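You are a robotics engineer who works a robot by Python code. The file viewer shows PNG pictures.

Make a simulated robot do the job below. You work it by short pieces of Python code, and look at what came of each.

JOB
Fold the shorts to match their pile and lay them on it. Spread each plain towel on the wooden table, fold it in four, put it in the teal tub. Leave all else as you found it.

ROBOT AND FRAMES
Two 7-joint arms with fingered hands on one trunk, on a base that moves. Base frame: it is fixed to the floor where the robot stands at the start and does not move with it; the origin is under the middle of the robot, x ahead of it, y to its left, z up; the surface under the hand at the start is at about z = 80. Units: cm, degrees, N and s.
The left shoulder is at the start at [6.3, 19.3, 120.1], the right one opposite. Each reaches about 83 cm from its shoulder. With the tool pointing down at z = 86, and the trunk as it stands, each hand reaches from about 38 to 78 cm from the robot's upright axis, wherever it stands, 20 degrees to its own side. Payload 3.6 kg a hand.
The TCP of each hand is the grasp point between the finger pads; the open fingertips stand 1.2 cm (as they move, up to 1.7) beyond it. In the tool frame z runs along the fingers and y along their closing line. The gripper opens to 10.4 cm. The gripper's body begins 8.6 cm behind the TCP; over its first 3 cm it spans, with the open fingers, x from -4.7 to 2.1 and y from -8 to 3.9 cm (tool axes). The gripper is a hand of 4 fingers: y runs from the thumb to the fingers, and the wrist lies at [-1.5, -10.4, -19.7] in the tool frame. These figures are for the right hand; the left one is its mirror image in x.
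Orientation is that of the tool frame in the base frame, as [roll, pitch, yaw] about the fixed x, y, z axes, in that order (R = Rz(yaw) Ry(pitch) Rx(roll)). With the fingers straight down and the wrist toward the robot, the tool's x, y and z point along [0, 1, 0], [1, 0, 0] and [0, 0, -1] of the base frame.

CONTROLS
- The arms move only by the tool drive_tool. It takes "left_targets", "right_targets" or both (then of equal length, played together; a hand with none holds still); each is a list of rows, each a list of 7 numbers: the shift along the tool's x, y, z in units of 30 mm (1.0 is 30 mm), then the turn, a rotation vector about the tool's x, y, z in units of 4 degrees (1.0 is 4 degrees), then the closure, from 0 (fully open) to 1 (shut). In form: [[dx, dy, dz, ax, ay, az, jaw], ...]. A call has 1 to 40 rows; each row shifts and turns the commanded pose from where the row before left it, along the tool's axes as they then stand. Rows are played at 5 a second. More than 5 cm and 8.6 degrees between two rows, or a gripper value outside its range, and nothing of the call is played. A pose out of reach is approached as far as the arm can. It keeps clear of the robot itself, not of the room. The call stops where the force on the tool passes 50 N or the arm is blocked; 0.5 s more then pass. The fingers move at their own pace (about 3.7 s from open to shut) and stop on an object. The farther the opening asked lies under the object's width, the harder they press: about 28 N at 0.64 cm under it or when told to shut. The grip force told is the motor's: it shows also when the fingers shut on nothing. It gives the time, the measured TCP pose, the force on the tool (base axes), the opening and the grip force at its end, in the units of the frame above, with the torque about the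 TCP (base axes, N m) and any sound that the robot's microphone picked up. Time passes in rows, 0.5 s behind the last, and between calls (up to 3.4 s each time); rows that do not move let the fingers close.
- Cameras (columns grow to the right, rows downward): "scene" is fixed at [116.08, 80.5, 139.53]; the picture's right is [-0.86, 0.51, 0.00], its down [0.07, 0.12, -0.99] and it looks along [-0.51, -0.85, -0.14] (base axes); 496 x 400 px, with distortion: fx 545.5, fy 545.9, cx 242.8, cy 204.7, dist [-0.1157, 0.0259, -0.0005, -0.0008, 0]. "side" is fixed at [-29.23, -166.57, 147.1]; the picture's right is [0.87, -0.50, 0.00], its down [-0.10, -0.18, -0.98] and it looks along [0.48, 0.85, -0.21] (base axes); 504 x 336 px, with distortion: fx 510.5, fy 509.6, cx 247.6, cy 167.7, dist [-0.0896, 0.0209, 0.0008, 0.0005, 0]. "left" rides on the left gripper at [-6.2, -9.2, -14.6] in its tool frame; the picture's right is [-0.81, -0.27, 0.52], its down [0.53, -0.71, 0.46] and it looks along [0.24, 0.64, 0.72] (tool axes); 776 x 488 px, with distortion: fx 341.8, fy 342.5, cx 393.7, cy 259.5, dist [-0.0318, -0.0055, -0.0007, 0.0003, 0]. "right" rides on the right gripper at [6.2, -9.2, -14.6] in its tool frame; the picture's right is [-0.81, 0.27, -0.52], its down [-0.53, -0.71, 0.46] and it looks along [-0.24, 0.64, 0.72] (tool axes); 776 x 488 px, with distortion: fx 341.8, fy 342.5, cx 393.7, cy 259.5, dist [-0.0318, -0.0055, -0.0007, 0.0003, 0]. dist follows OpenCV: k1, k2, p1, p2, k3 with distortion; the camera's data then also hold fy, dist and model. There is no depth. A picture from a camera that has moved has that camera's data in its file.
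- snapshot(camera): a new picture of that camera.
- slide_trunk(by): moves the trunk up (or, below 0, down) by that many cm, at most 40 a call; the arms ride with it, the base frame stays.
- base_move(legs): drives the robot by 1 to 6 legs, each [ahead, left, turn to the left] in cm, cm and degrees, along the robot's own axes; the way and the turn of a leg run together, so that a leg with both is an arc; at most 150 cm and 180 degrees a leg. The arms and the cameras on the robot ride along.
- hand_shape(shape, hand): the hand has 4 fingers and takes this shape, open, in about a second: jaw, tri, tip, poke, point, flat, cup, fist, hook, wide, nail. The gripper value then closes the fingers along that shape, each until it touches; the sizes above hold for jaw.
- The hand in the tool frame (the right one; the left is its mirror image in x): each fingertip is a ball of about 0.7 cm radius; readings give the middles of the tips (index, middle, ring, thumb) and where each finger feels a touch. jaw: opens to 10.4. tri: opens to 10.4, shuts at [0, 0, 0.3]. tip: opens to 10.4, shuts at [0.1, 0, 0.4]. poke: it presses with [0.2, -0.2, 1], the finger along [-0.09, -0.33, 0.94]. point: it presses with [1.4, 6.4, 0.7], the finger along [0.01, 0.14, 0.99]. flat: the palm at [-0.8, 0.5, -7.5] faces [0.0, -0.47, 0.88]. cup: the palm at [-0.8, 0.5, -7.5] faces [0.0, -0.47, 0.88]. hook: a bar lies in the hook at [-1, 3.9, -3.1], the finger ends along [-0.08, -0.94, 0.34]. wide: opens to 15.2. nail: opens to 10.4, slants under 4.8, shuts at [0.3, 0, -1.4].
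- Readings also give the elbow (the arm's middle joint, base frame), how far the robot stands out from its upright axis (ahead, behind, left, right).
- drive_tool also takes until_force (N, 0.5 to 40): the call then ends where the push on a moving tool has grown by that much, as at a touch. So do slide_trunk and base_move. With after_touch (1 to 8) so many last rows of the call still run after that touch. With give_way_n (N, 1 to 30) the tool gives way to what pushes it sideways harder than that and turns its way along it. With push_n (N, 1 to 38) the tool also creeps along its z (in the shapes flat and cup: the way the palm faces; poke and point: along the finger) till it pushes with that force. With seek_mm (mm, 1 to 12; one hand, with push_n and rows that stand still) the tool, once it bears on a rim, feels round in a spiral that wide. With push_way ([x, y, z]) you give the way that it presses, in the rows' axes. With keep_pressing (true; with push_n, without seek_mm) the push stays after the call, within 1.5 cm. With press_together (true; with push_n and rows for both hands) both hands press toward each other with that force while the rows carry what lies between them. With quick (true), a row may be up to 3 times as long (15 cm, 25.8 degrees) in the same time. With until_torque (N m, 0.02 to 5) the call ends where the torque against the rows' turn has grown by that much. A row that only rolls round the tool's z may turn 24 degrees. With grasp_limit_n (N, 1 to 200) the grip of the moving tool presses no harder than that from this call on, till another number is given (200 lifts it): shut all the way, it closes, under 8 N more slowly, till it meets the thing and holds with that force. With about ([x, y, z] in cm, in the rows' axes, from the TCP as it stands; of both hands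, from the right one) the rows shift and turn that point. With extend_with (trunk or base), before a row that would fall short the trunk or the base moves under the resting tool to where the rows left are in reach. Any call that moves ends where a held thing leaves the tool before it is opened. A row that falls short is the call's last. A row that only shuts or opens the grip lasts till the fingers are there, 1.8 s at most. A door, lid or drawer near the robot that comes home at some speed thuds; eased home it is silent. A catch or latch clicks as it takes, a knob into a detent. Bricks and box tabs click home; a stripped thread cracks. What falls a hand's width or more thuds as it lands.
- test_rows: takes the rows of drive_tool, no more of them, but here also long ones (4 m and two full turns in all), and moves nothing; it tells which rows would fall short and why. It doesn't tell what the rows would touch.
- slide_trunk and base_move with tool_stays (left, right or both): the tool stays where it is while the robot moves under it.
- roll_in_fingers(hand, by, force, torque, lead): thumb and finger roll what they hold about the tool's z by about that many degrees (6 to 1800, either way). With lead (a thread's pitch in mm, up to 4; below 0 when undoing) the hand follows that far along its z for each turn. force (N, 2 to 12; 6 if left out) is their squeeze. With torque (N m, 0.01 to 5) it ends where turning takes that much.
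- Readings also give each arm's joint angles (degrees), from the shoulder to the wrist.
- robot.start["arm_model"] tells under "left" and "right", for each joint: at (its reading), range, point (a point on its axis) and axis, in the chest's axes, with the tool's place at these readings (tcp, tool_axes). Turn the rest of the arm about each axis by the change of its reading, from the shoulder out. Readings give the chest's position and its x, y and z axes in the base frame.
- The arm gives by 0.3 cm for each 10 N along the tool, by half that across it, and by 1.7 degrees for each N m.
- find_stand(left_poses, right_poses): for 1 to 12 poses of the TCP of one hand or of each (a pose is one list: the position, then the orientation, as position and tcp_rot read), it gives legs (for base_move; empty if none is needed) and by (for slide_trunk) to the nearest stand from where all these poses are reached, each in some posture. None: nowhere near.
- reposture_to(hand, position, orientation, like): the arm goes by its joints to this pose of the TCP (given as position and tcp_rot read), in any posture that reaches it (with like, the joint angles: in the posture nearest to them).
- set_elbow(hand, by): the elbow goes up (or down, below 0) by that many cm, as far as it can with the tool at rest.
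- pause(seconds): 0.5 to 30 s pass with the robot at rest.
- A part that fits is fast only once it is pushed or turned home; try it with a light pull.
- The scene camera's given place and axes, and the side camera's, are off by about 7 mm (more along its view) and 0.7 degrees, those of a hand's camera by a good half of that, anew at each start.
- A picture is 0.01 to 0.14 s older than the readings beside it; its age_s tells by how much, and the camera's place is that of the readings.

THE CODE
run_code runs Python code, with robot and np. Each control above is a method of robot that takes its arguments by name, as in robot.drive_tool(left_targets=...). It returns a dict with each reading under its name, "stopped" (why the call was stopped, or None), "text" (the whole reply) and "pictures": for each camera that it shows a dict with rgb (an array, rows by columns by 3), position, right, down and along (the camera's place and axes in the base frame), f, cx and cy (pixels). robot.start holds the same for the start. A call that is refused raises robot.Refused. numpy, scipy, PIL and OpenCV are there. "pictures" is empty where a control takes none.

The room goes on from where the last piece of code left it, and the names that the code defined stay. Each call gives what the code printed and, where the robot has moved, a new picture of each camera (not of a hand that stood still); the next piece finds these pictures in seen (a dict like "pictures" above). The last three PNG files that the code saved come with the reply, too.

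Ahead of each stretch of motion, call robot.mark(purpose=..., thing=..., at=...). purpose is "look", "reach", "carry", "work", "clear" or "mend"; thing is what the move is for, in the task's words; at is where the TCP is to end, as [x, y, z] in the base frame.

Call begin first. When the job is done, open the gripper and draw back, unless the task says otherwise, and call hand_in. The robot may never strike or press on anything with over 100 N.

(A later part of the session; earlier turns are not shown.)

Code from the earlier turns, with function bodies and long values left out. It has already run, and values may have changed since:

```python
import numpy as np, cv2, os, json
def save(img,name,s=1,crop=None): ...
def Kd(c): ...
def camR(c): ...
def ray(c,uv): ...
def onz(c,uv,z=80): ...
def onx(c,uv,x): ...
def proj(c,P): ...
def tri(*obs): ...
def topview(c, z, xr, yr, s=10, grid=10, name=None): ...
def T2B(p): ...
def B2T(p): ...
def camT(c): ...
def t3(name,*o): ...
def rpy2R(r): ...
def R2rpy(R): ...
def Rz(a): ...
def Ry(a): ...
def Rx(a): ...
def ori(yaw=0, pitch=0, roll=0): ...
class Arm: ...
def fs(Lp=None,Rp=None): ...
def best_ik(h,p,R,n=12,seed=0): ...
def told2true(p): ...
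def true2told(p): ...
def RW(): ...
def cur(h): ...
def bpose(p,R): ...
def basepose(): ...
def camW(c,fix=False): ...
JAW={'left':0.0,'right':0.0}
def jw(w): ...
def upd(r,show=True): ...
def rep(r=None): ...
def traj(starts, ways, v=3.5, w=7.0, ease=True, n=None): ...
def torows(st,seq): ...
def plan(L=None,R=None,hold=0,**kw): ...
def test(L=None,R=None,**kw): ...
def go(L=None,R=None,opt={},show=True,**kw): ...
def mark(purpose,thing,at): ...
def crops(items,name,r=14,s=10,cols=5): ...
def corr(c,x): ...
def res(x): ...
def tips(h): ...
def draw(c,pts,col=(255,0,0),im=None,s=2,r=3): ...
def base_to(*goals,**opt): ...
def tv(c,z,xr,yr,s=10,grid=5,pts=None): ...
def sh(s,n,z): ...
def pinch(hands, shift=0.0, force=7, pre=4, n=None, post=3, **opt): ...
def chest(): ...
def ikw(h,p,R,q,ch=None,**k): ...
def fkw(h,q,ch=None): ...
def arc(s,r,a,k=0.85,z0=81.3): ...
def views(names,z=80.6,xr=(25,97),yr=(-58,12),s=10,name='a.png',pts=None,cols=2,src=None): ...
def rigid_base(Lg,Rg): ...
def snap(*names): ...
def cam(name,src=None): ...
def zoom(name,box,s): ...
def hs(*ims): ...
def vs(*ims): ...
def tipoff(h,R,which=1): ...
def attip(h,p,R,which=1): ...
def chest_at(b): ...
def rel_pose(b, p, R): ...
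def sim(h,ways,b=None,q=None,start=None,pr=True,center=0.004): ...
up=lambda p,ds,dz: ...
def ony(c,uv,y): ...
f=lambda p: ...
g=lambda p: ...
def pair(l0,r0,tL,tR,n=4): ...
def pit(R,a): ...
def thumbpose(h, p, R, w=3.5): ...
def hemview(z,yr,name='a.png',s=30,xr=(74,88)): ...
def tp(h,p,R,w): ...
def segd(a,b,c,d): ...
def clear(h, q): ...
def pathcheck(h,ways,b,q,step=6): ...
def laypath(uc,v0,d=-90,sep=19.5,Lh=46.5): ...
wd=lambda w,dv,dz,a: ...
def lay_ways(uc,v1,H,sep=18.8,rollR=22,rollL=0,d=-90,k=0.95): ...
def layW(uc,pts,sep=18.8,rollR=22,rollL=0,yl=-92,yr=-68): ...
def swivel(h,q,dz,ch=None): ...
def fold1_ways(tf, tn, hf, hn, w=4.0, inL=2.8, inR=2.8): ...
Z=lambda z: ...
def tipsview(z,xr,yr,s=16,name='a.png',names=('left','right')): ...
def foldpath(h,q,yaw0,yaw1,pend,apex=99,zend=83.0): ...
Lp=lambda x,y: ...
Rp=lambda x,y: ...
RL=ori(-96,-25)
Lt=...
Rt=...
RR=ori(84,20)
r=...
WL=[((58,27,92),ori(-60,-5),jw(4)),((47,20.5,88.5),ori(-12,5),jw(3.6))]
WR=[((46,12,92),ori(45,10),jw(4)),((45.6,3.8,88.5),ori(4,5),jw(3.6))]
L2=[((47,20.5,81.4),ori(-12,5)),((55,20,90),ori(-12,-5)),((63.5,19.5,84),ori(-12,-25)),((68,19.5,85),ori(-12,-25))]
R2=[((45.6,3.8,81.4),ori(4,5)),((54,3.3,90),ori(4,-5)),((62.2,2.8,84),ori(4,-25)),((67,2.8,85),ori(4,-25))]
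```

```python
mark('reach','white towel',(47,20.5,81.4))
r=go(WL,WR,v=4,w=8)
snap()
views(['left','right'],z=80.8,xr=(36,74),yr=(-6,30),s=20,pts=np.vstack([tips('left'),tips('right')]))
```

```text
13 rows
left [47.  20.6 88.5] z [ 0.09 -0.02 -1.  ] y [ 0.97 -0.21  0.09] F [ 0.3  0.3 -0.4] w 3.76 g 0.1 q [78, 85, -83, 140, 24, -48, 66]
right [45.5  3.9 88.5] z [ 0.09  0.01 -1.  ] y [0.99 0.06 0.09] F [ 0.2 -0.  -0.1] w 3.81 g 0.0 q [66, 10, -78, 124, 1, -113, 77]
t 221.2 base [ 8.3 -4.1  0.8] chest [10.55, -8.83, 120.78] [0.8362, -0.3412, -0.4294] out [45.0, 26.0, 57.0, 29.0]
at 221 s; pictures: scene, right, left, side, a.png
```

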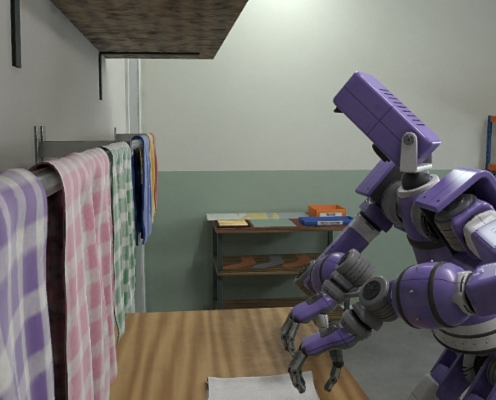

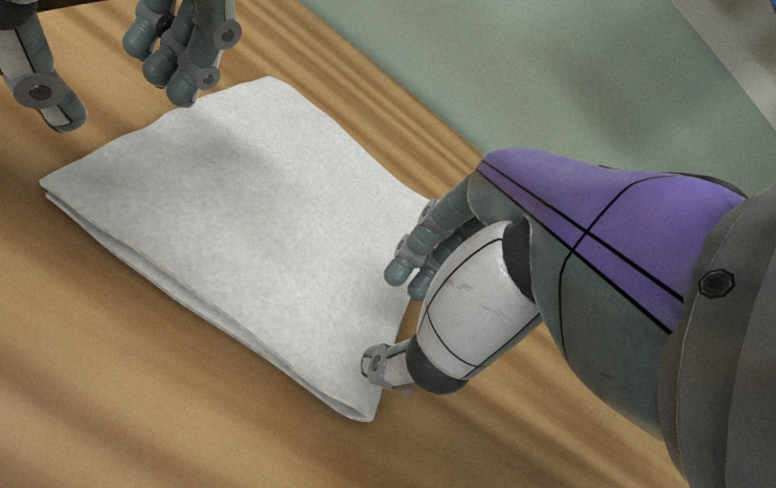

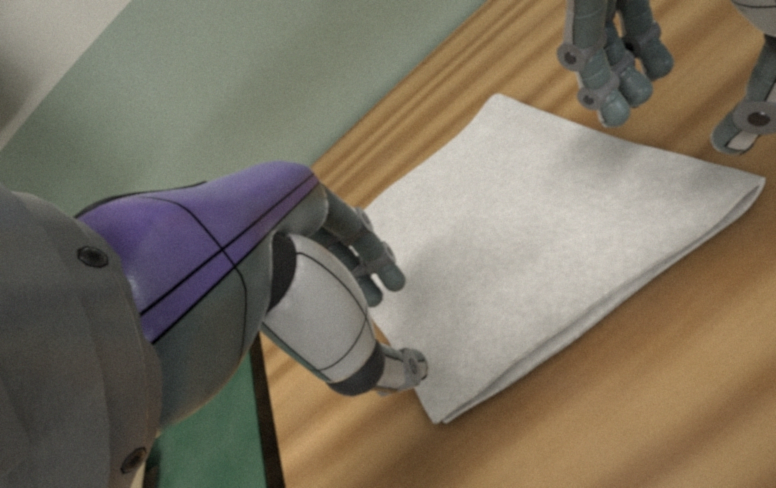

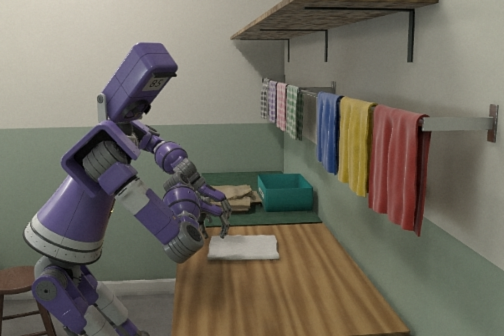

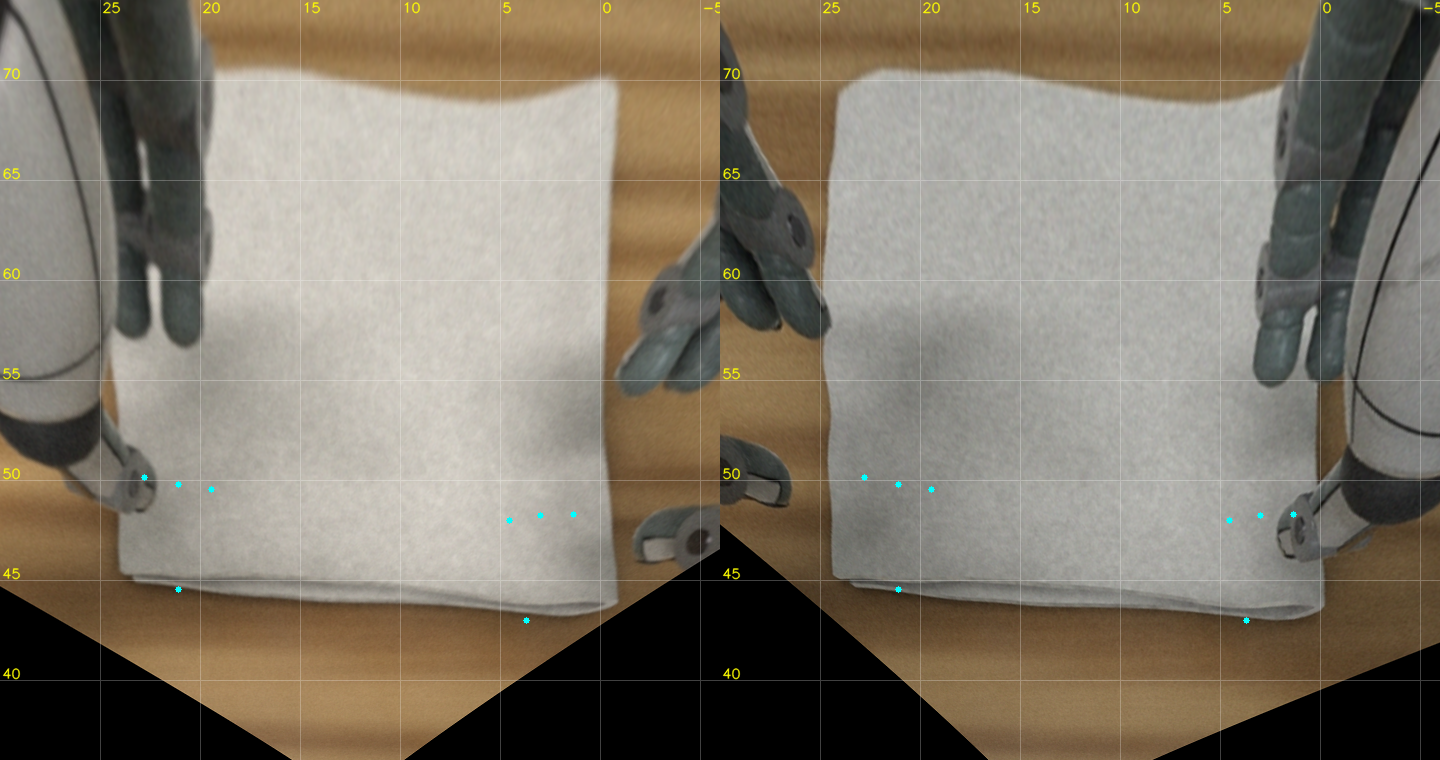

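```python
def scoop(hands,shift=1.5,dp=6,p0=6,force=7,pre=3,post=3,wend=0.8,n=None):
    rows={}
    for h in hands:
        j0=JAW[h]; m=n or int(np.ceil((jw(wend)-j0)*3.7*5))+3
        s=shift[h] if isinstance(shift,dict) else shift
        rr=[[0,0,0,0,0,0,j0]]*pre
        for i in range(m):
            p=np.radians(p0+dp*i/m)
            rr.append([0,s/3/m*np.cos(p),s/3/m*np.sin(p),-dp/4/m,0,0,j0+(jw(wend)-j0)*(i+1)/m])
        rows[h+'_targets']=rr+[[0,0,0,0,0,0,1.0]]*post
    r=robot.drive_tool(**rows,push_n=force)
    for h in hands: JAW[h]=1.0
    return upd(r)
RL=ori(-12,6); RR=ori(4,6)
r=go([attip('left',(43.9,20.8,84),RL,3),attip('left',(43.9,20.8,81.0),RL,3)],[attip('right',(42.4,3.9,84),RR,3),attip('right',(42.4,3.9,81.0),RR,3)],v=2.2,show=False)
print(tips('left'),tips('right'))
r=scoop(['left','right'],1.5)
print(tips('left'),tips('right'))
snap('left','right')
save(np.hstack([zoom('left',(300,150,776,460),2),zoom('right',(0,150,476,460),2)]),'b.png')
```

```text
[[48.8440903  19.18151427 81.61409532]
 [49.07875377 20.8181121  81.46250182]
 [49.41944934 22.50406989 81.86346673]
 [43.86826286 20.79310853 81.0565963 ]] [[47.40241     4.78248986 81.50913562]
 [47.53333235  3.06747266 81.45938284]
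 [47.72312867  1.55731744 81.87927399]
 [42.39716345  3.85341959 81.05434407]]
left [47.8 19.8 81.5] z [ 0.21 -0.04 -0.98] y [ 0.96 -0.2   0.21] F [-0.5 -1.5  7.4] w 0.88 g 27.7 q [64, 78, -86, 131, -8, -44, 85]
right [46.4  4.1 81.4] z [ 0.21  0.01 -0.98] y [0.98 0.07 0.21] F [ 0.  -1.5  8.4] w 0.88 g 28.2 q [62, 13, -88, 116, -12, -100, 83]
t 225.9 base [ 8.3 -4.2  0.8] chest [10.42, -8.85, 120.86] [0.837, -0.3414, -0.4276] out [44.0, 26.0, 56.0, 29.0]
[[49.15494916 19.34290501 81.31281575]
 [49.27356578 20.7487399  81.26744666]
 [49.03500683 22.40305628 81.51428053]
 [47.30157106 19.76415305 81.30099621]] [[47.55433343  5.50427094 81.32148752]
 [47.6362213   3.0939572  81.36370173]
 [47.2499766   1.37193466 81.59381781]
 [45.90777568  4.85488435 81.33351385]]
at 226 s; pictures: scene, right, left, side, b.png
```

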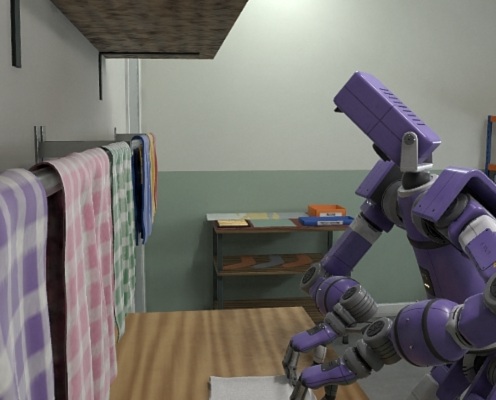

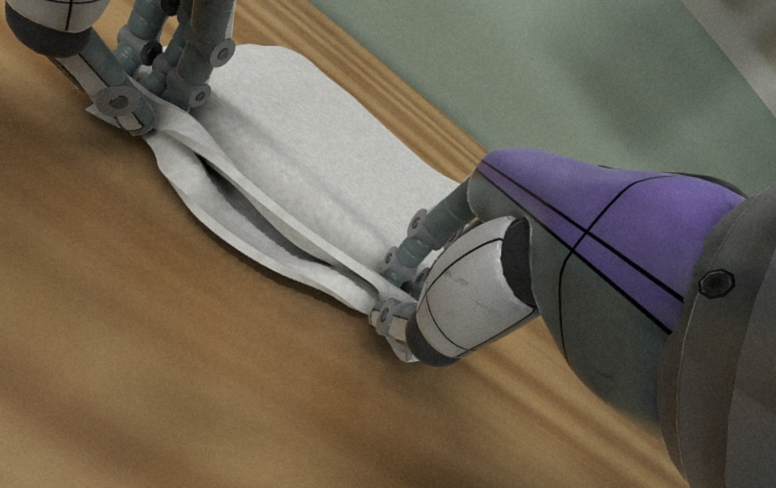

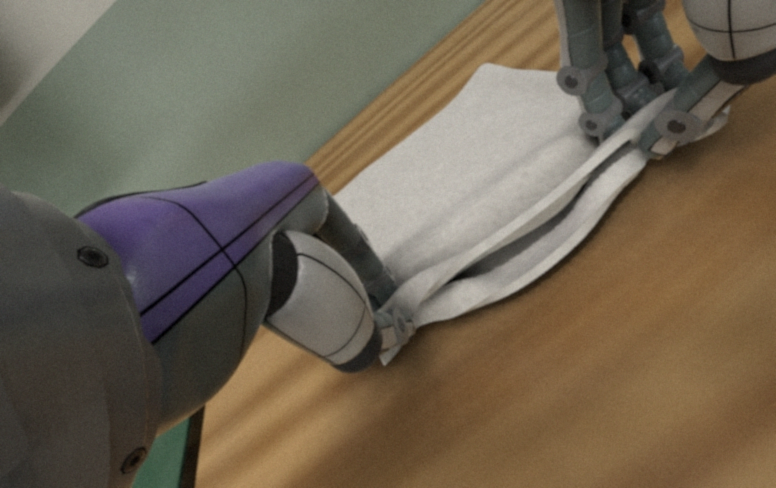

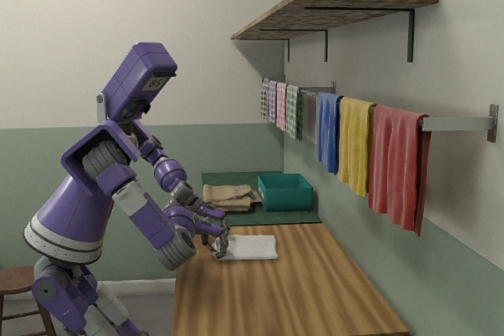

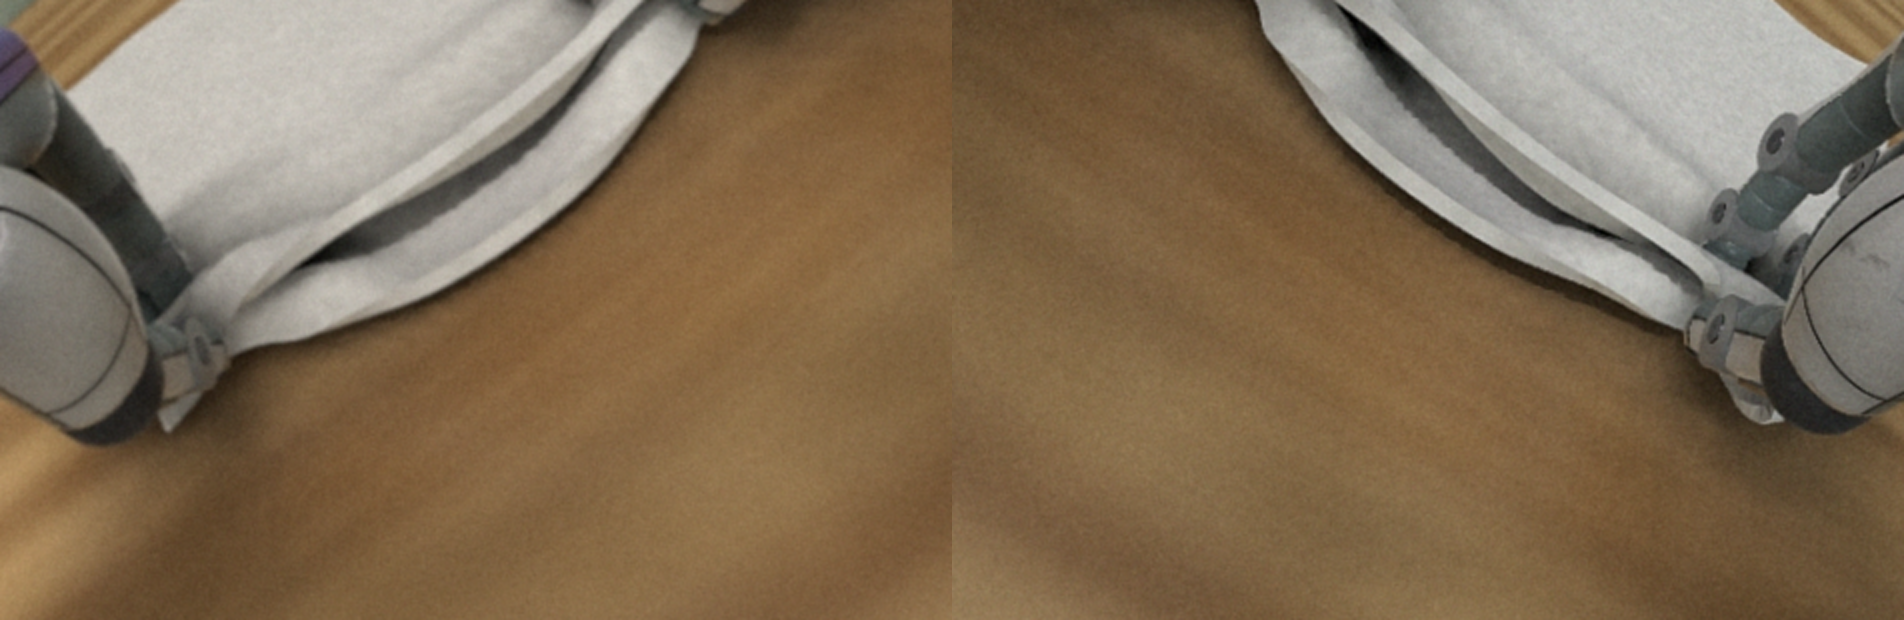

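```python
def fold2path(h,q,yaw,apex=89,zend=85,pend=-22,p0=12):
    a=cur(h)[0]; q=np.array([q[0],q[1],zend]); out=[]
    for t,z,f in ((0.15,a[2]+3.3,0.1),(0.48,apex-0.3,0.45),(0.66,apex,0.65),(1,zend,1)):
        m=a+(q-a)*t; out.append((np.array([m[0],m[1],z]),ori(yaw,p0+(pend-p0)*f)))
    return out
WL=fold2path('left',(63.3,19.1),-12); WR=fold2path('right',(62.0,3.4),4)
t=test(WL,WR,v=1.7,w=4)
if 'every row' in t['text']:
    mark('work','white towel',(63.3,19.1,85))
    r=go(WL,WR,v=1.7,w=4)
    snap()
    views(['left','right','side','scene'],z=81,xr=(44,80),yr=(-8,32),s=15,pts=np.vstack([tips('left'),tips('right')]))
    save(np.hstack([zoom('side',(180,200,320,290),5),zoom('scene',(170,310,310,400),5)]),'b.png')
```

```text
14 rows: every row is in reach
left fingertips at the last pose, as now bent (base frame): [[66.7, -8.0, 83.7], [67.1, -6.9, 83.8], [67.9, -5.4, 84.2], [65.4, -7.1, 84.8]]
right fingertips at the last pose, as now bent (base frame): [[59.6, -21.1, 83.6], [58.8, -22.6, 84.0], [57.9, -24.0, 84.4], [58.2, -20.9, 84.7]]
14 rows
left [63.3 19.2 84.6] z [-0.37  0.08 -0.92] y [ 0.9  -0.2  -0.38] F [ 0.2  0.3 -0.2] w 0.14 g 28.3 q [95, 45, -82, 82, 70, -68, 26]
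right [62.1  3.5 84.6] z [-0.38 -0.03 -0.93] y [ 0.92  0.07 -0.38] F [-0.3  0.1  0.1] w 0.48 g 27.7 q [80, 0, -58, 68, 34, -91, 49]
t 229.7 base [ 8.3 -4.2  0.8] chest [10.51, -8.83, 120.85] [0.8367, -0.3413, -0.4283] out [63.0, 26.0, 46.0, 26.0]
at 230 s; pictures: scene, right, left, side, a.png, b.png
```

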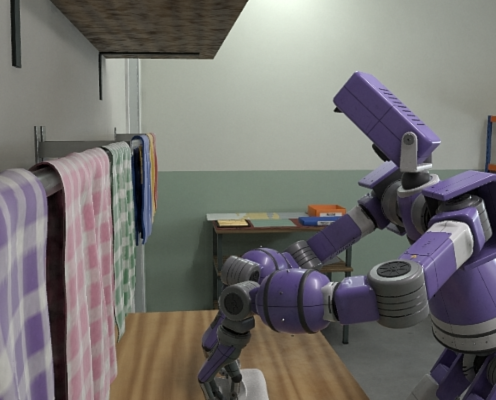

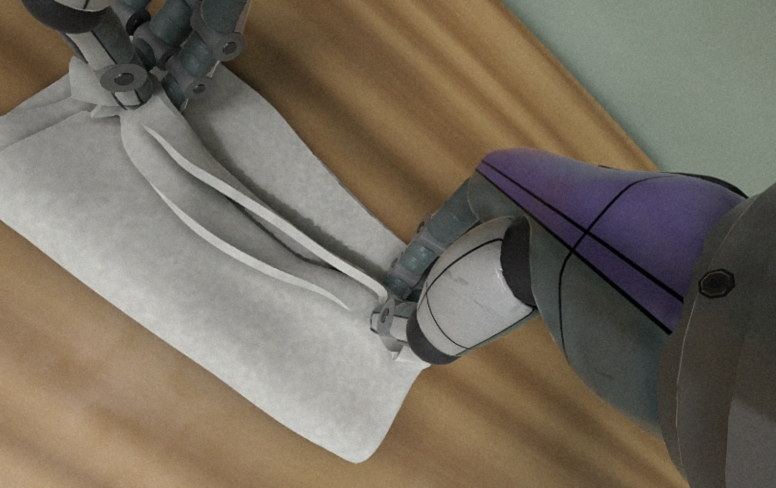

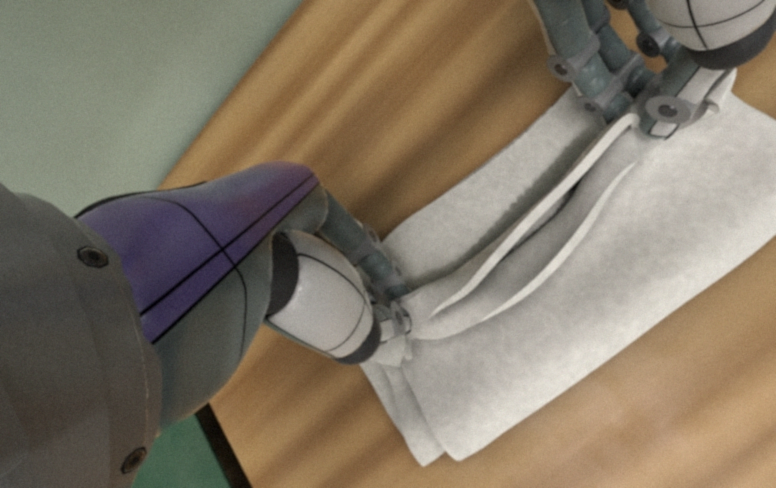

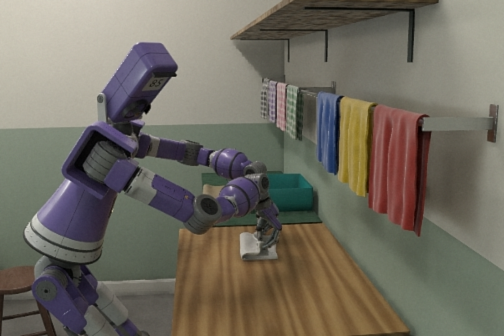

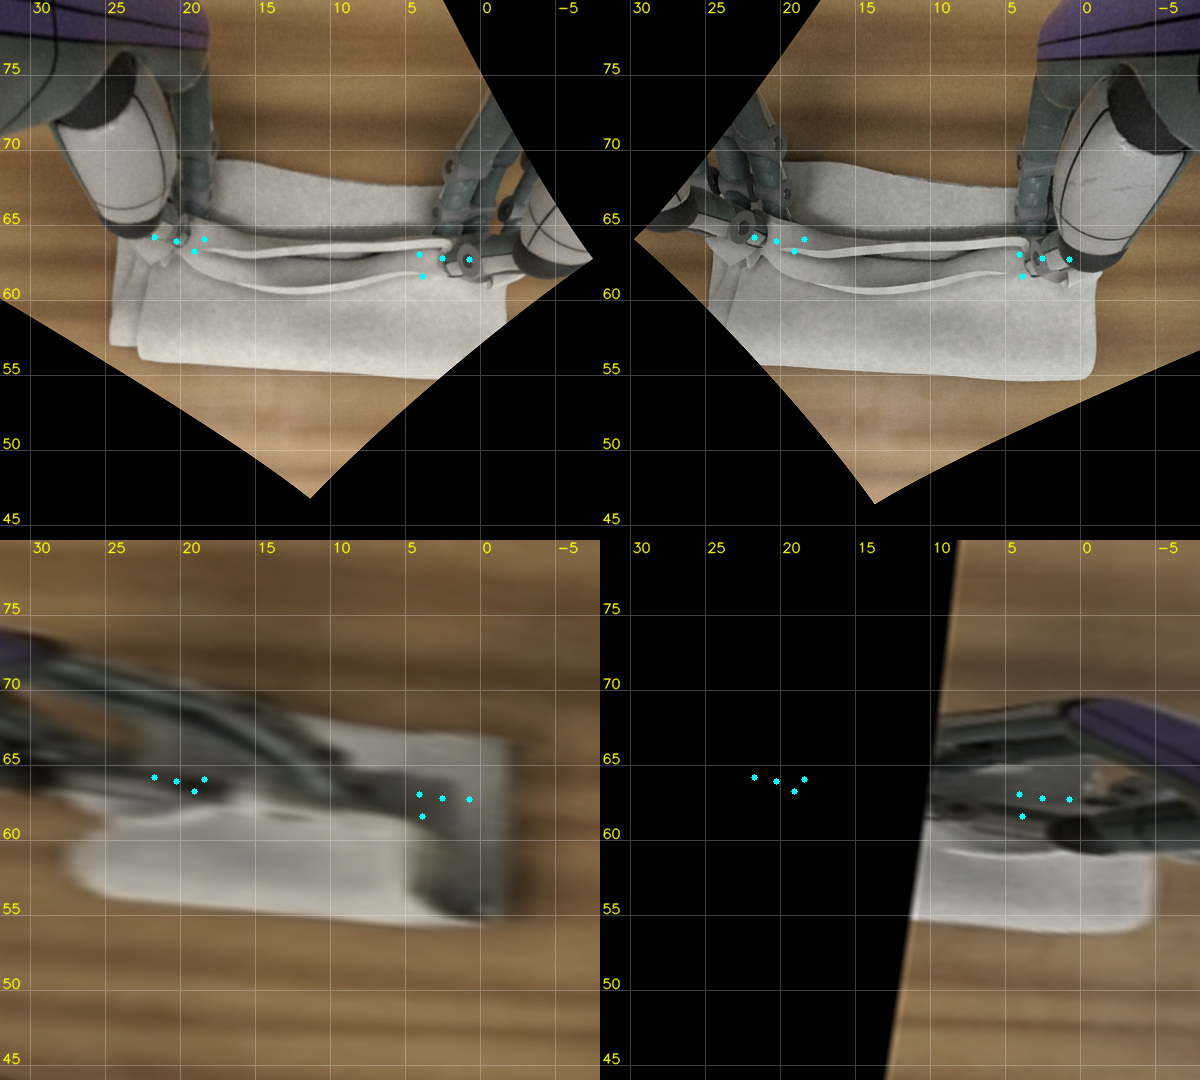

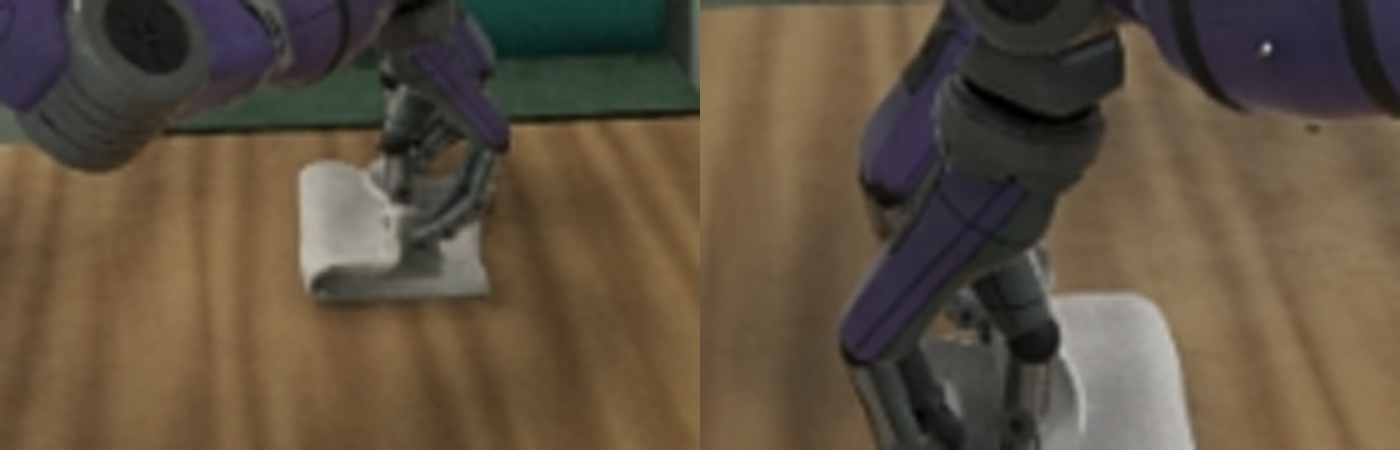

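```python
RL=ori(-12,-5); RR=ori(4,-5)
mark('clear','white towel',(68,19,88))
r=go([tp('left',(63.7,19.0,85.0),ori(-12,-17),1.5),tp('left',(61.8,19.2,85.5),RL,4.5)],
     [tp('right',(62.2,3.9,85.0),ori(4,-17),1.5),tp('right',(60.3,3.8,85.7),RR,4.5)],n=7,ease=False,hold=1)
snap()
views(['left','right'],z=84,xr=(48,76),yr=(-8,32),s=20,pts=np.vstack([tips('left'),tips('right')]))
save(np.hstack([zoom('side',(210,210,300,275),8),zoom('scene',(190,335,280,400),8)]),'b.png')
print(tips('left'),tips('right'))
```

```text
8 rows
left [64.8 18.7 85.4] z [-0.08  0.01 -1.  ] y [ 0.97 -0.21 -0.09] F [ 0.2  0.2 -0.3] w 4.35 g 0.0 q [91, 53, -81, 95, 55, -53, 38]
right [63.2  4.  85.7] z [-0.09 -0.01 -1.  ] y [ 0.99  0.07 -0.09] F [ 0.1 -0.1  0.2] w 4.44 g 0.1 q [78, 5, -64, 84, 21, -87, 59]
t 231.6 base [ 8.3 -4.2  0.8] chest [10.54, -8.82, 120.82] [0.8364, -0.3413, -0.4289] out [64.0, 26.0, 49.0, 26.0]
[[67.57420404 17.49749785 84.73850317]
 [67.8425865  19.1585655  84.81416766]
 [68.29407966 20.7828898  85.19498852]
 [61.82452606 19.28657495 85.38919991]] [[66.13044503  4.78913819 84.97086918]
 [66.18790303  3.00902698 84.96924327]
 [66.47657309  1.38538703 85.42811462]
 [60.14579819  3.71134683 85.66135302]]
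at 232 s; pictures: scene, right, left, side, a.png, b.png
```

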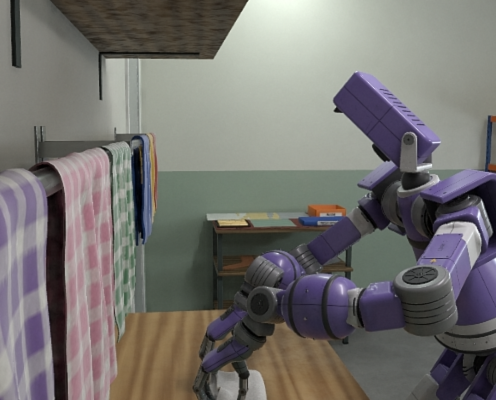

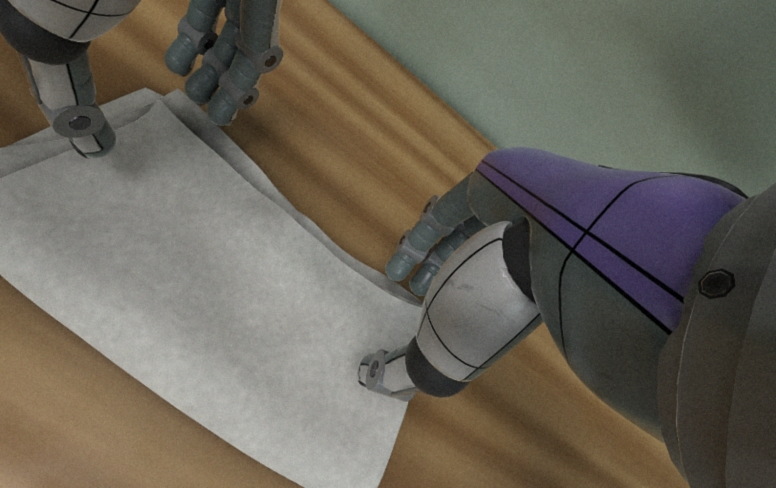

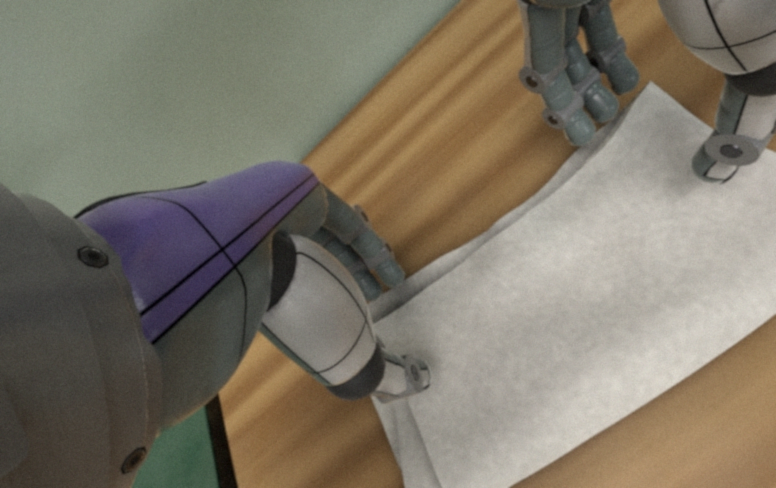

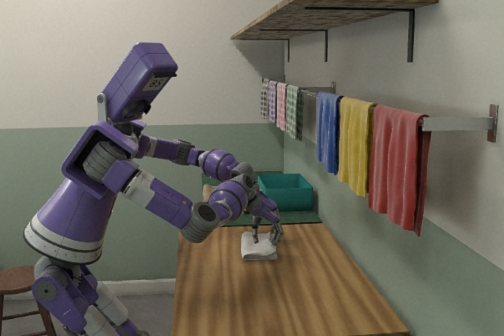

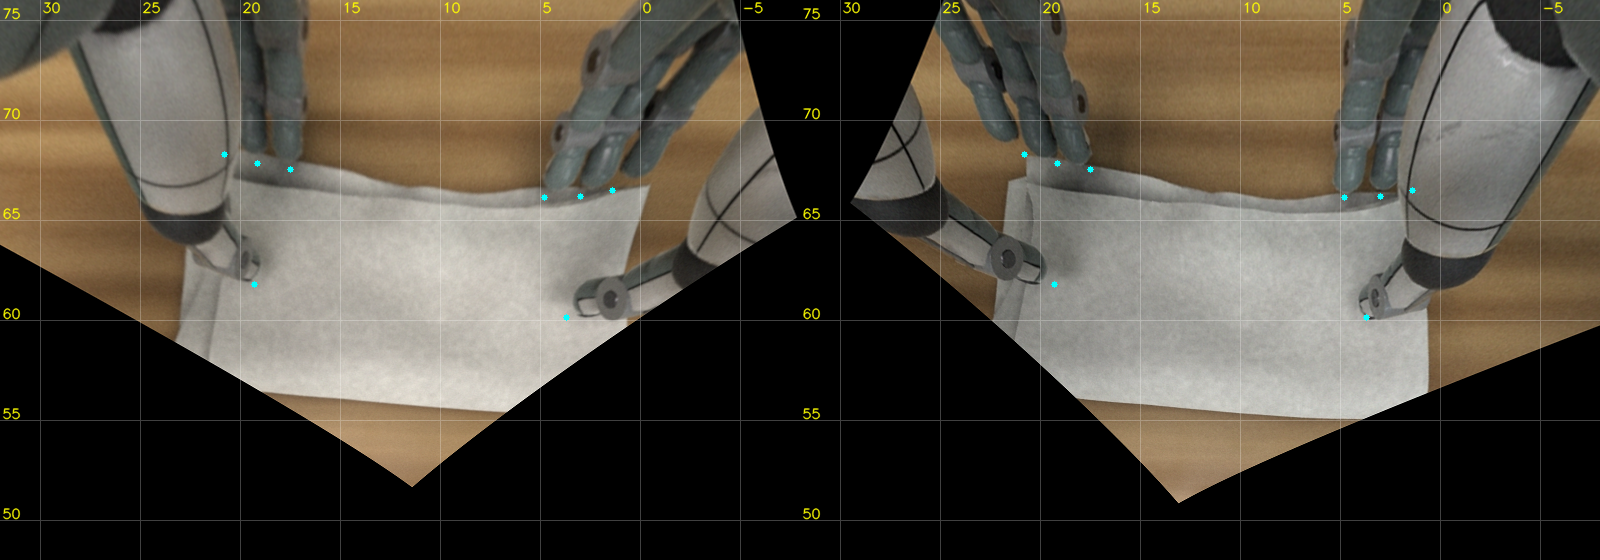

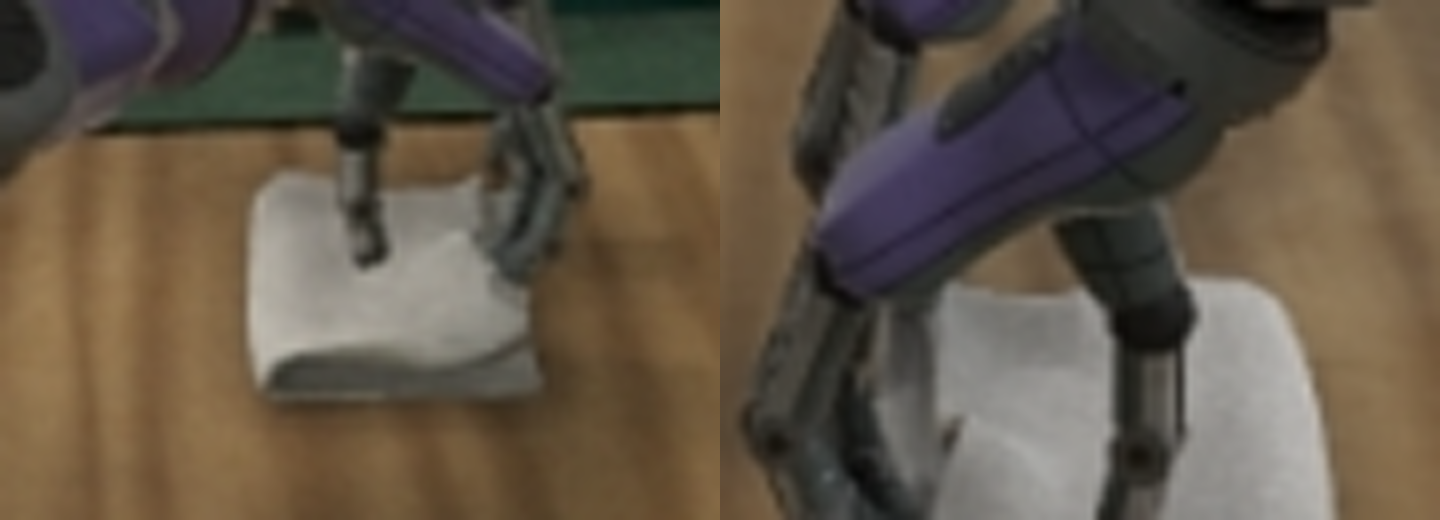

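```python
RL=ori(-12,30); RR=ori(4,30)
WL=[((65.5,18.6,88.5),None,jw(4.4)),tp('left',(54.5,19.6,87),RL,3.4)]
WR=[((64,4.0,88.8),None,jw(4.4)),tp('right',(53.5,3.6,87),RR,3.4)]
t=test(WL+[tp('left',(55,19.6,80.9),RL,3.4)],WR+[tp('right',(54,3.6,80.9),RR,3.4)])
if 'every row' in t['text']:
    mark('reach','white towel',(56.5,19.6,82.5))
    r=go(WL,WR,v=3)
    snap()
    views(['left','right'],z=82.5,xr=(48,76),yr=(-8,32),s=20,pts=np.vstack([tips('left'),tips('right')]))
    save(np.hstack([zoom('side',(210,210,300,275),8),zoom('scene',(190,335,280,400),8)]),'b.png')
```

```text
10 rows: every row is in reach
left fingertips at the last pose, as now bent (base frame): [[61.8, -6.9, 83.5], [62.8, -5.5, 83.5], [63.6, -4.0, 83.9], [57.9, -3.4, 80.6]]
right fingertips at the last pose, as now bent (base frame): [[55.8, -19.0, 83.5], [55.3, -20.6, 83.5], [54.5, -22.1, 83.8], [50.6, -17.8, 80.5]]
8 rows
left [56.4 19.1 88.5] z [ 0.49 -0.1  -0.87] y [ 0.85 -0.18  0.5 ] F [ 0.2  0.2 -0.8] w 3.45 g 0.0 q [56, 74, -68, 127, -20, -40, 92]
right [55.6  3.7 88.4] z [ 0.5   0.03 -0.87] y [0.86 0.06 0.5 ] F [0.2 0.2 0.7] w 3.59 g 0.1 q [66, 14, -83, 113, -24, -93, 80]
t 233.7 base [ 8.3 -4.2  0.8] chest [10.53, -8.83, 120.82] [0.8365, -0.3413, -0.4287] out [52.0, 26.0, 56.0, 30.0]
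at 234 s; pictures: scene, right, left, side, a.png, b.png
```

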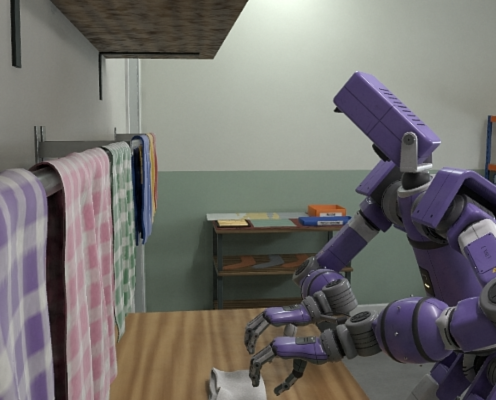

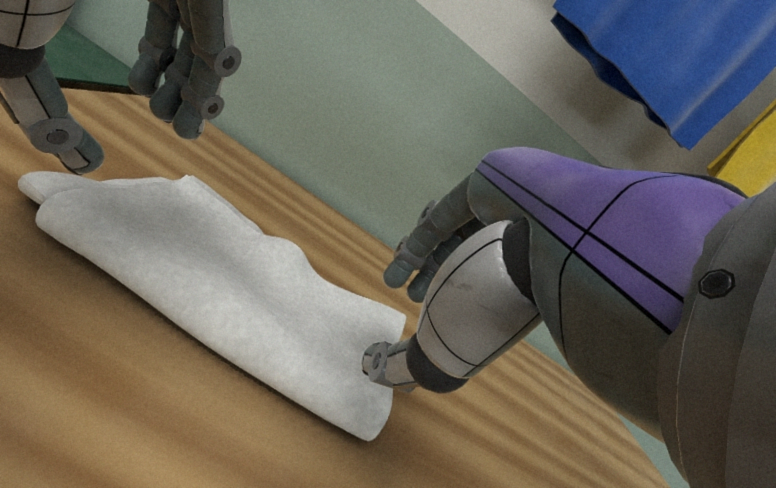

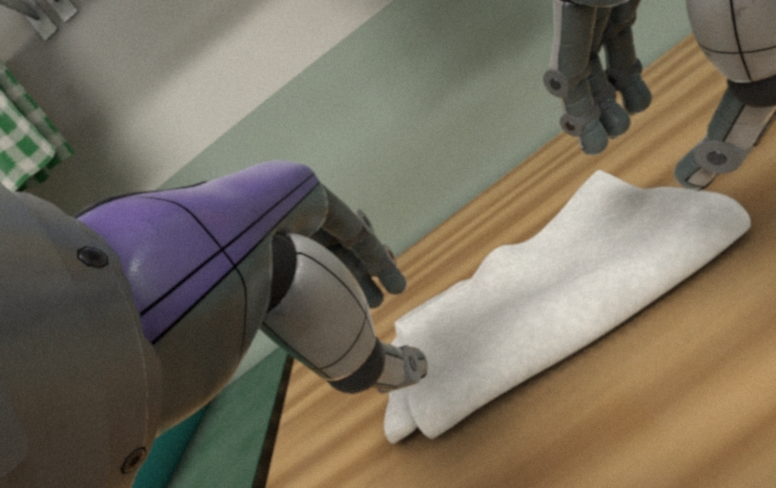

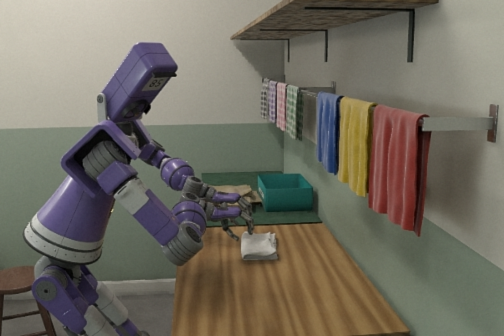

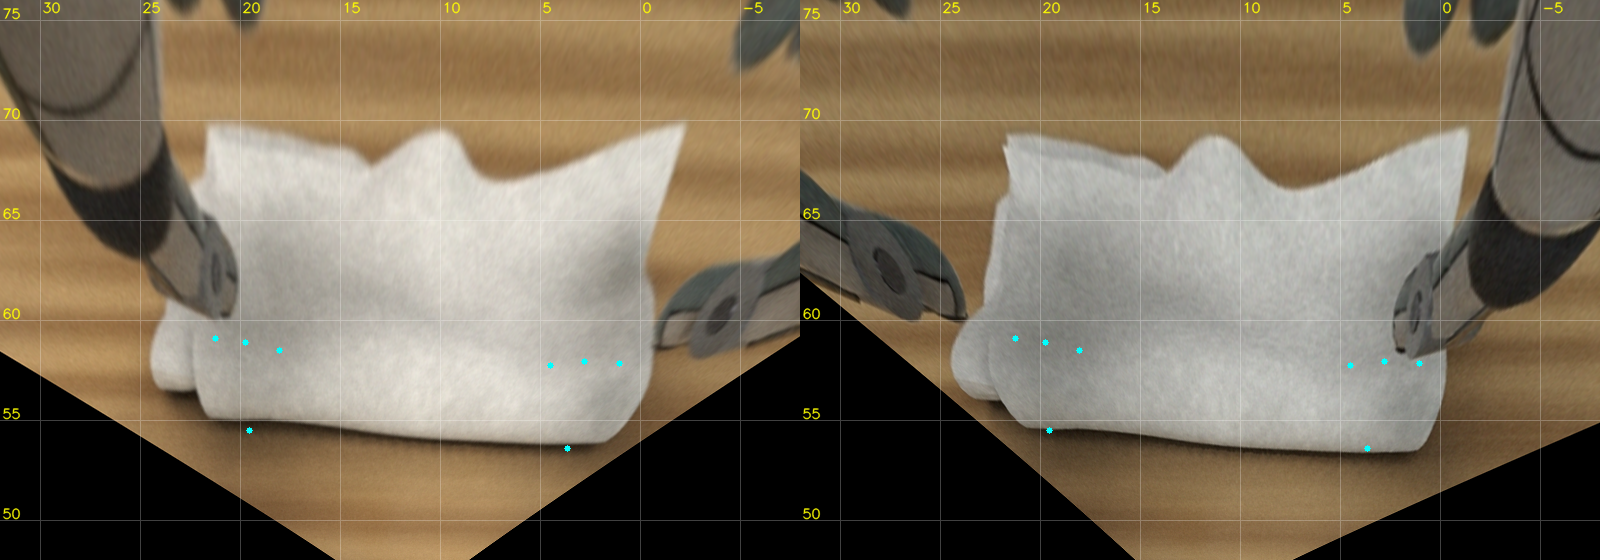

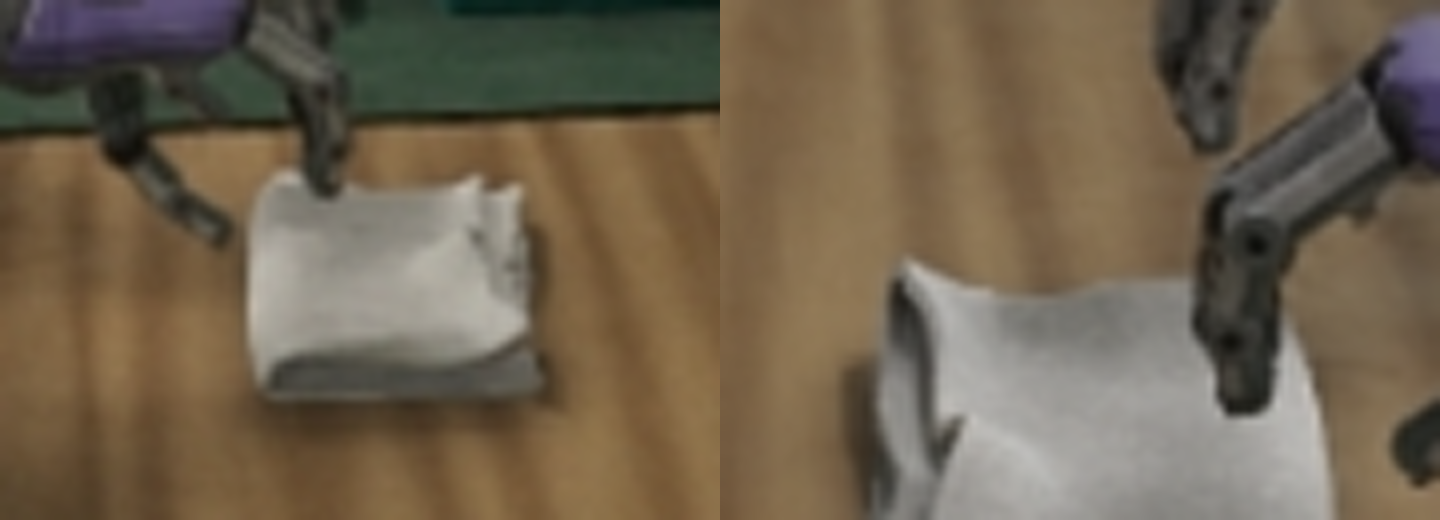

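```python
def creasegrip(cL,vL,cR,vR,yl=-10,yr=2,pt=34,w0=3.2,zt=80.88):
    W={}
    for h,c,v,y in (('left',cL,vL,yl),('right',cR,vR,yr)):
        R=ori(y,pt); d=Rz(y)@np.array([1.,0,0]); T=np.array([c-0.9,v,zt])
        a=tp(h,T,R,w0); b=tp(h,T+d*1.65,R,1.2)
        W[h]=(a,b,(b[0],R,1.0))
    r=go([W['left'][0]],[W['right'][0]],v=2.2,show=False)
    if r['stopped']: rep(r); return r
    r=go(list(W['left'][1:2]),list(W['right'][1:2]),n=6,ease=False,show=False)
    r=go(list(W['left'][2:]),list(W['right'][2:]),n=2,ease=False,hold=2)
    return r
r=creasegrip(56.2,19.7,55.0,3.5)
print(tips('left'),tips('right'))
snap()
save(np.hstack([zoom('side',(210,210,300,275),8),zoom('scene',(190,335,280,400),8)]),'b.png')
```

```text
4 rows
left [57.9 19.2 81.9] z [ 0.55 -0.1  -0.83] y [ 0.82 -0.14  0.56] F [-0.6 -0.5  2.5] w 0.71 g 27.8 q [49, 65, -69, 114, -42, -39, 107]
right [56.8  3.6 81.9] z [ 0.56  0.02 -0.83] y [0.83 0.03 0.56] F [-0.1  1.2  5.1] w 0.53 g 27.8 q [63, 14, -88, 100, -33, -86, 90]
t 238.4 base [ 8.3 -4.2  0.8] chest [10.47, -8.8, 120.84] [0.8368, -0.3414, -0.4279] out [53.0, 26.0, 54.0, 29.0]
[[59.0760967  18.53373532 82.17277945]
 [59.18656358 19.9765349  82.22779261]
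 [59.09755835 21.78870646 82.20110376]
 [57.64498361 19.47111962 81.66986197]] [[57.94600736  4.24781142 82.20870396]
 [57.79876071  2.44130826 82.14653684]
 [57.3588683   0.74415657 82.08352231]
 [56.43804904  4.03351424 81.57605997]]
at 238 s; pictures: scene, right, left, side, b.png
```

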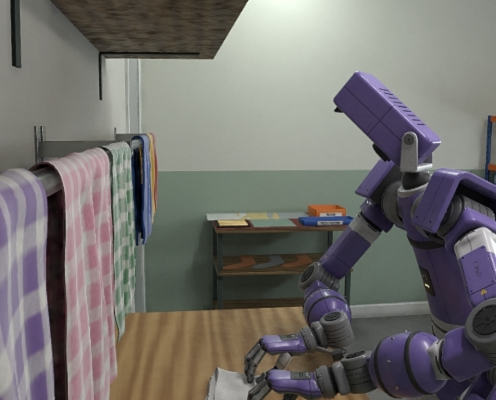

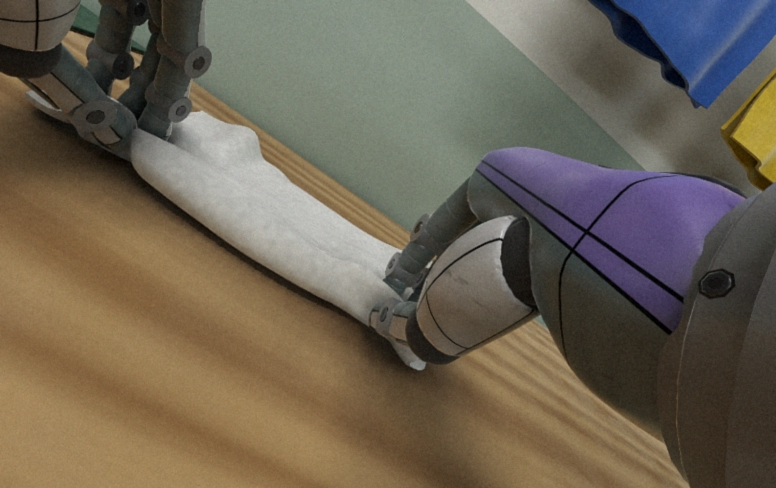

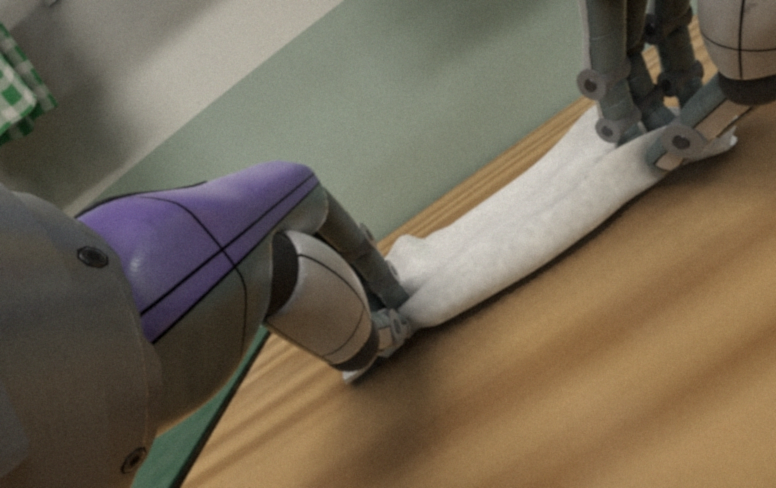

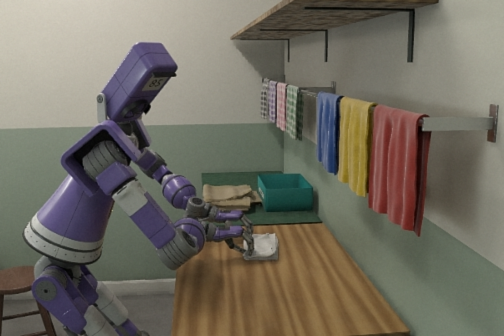

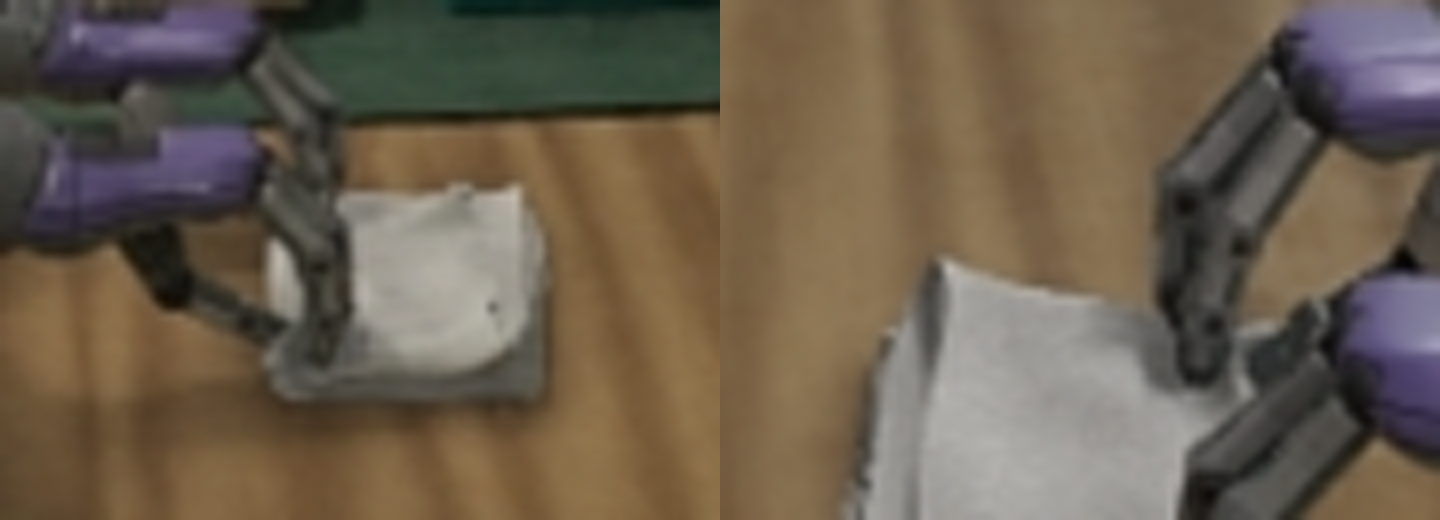

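```python
mark('carry','white towel',(78.5,78,85))
r=go([((58.8,19.3,87),ori(-9,28)),((61,19.8,98),ori(-7,20))],[((57.8,3.5,87),ori(3,28)),((61,3.6,98),ori(7,20))],v=2.4)
snap()
save(np.hstack([zoom('side',(200,170,300,275),6),zoom('scene',(170,295,270,400),6)]),'b.png')
```

```text
9 rows
left [61.  19.6 98. ] z [ 0.34 -0.04 -0.94] y [ 0.93 -0.12  0.34] F [ 0.3 -2.9 -0.9] w 0.14 g 28.1 q [83, 72, -68, 127, 29, -54, 62]
right [61.1  3.6 97.7] z [ 0.33  0.04 -0.94] y [0.94 0.11 0.34] F [0.2 2.8 0. ] w 0.14 g 27.5 q [80, 12, -67, 112, 5, -95, 66]
t 240.7 base [ 8.3 -4.1  0.8] chest [10.53, -8.82, 120.81] [0.8364, -0.3413, -0.4289] out [57.0, 26.0, 55.0, 30.0]
at 241 s; pictures: scene, right, left, side, b.png
```

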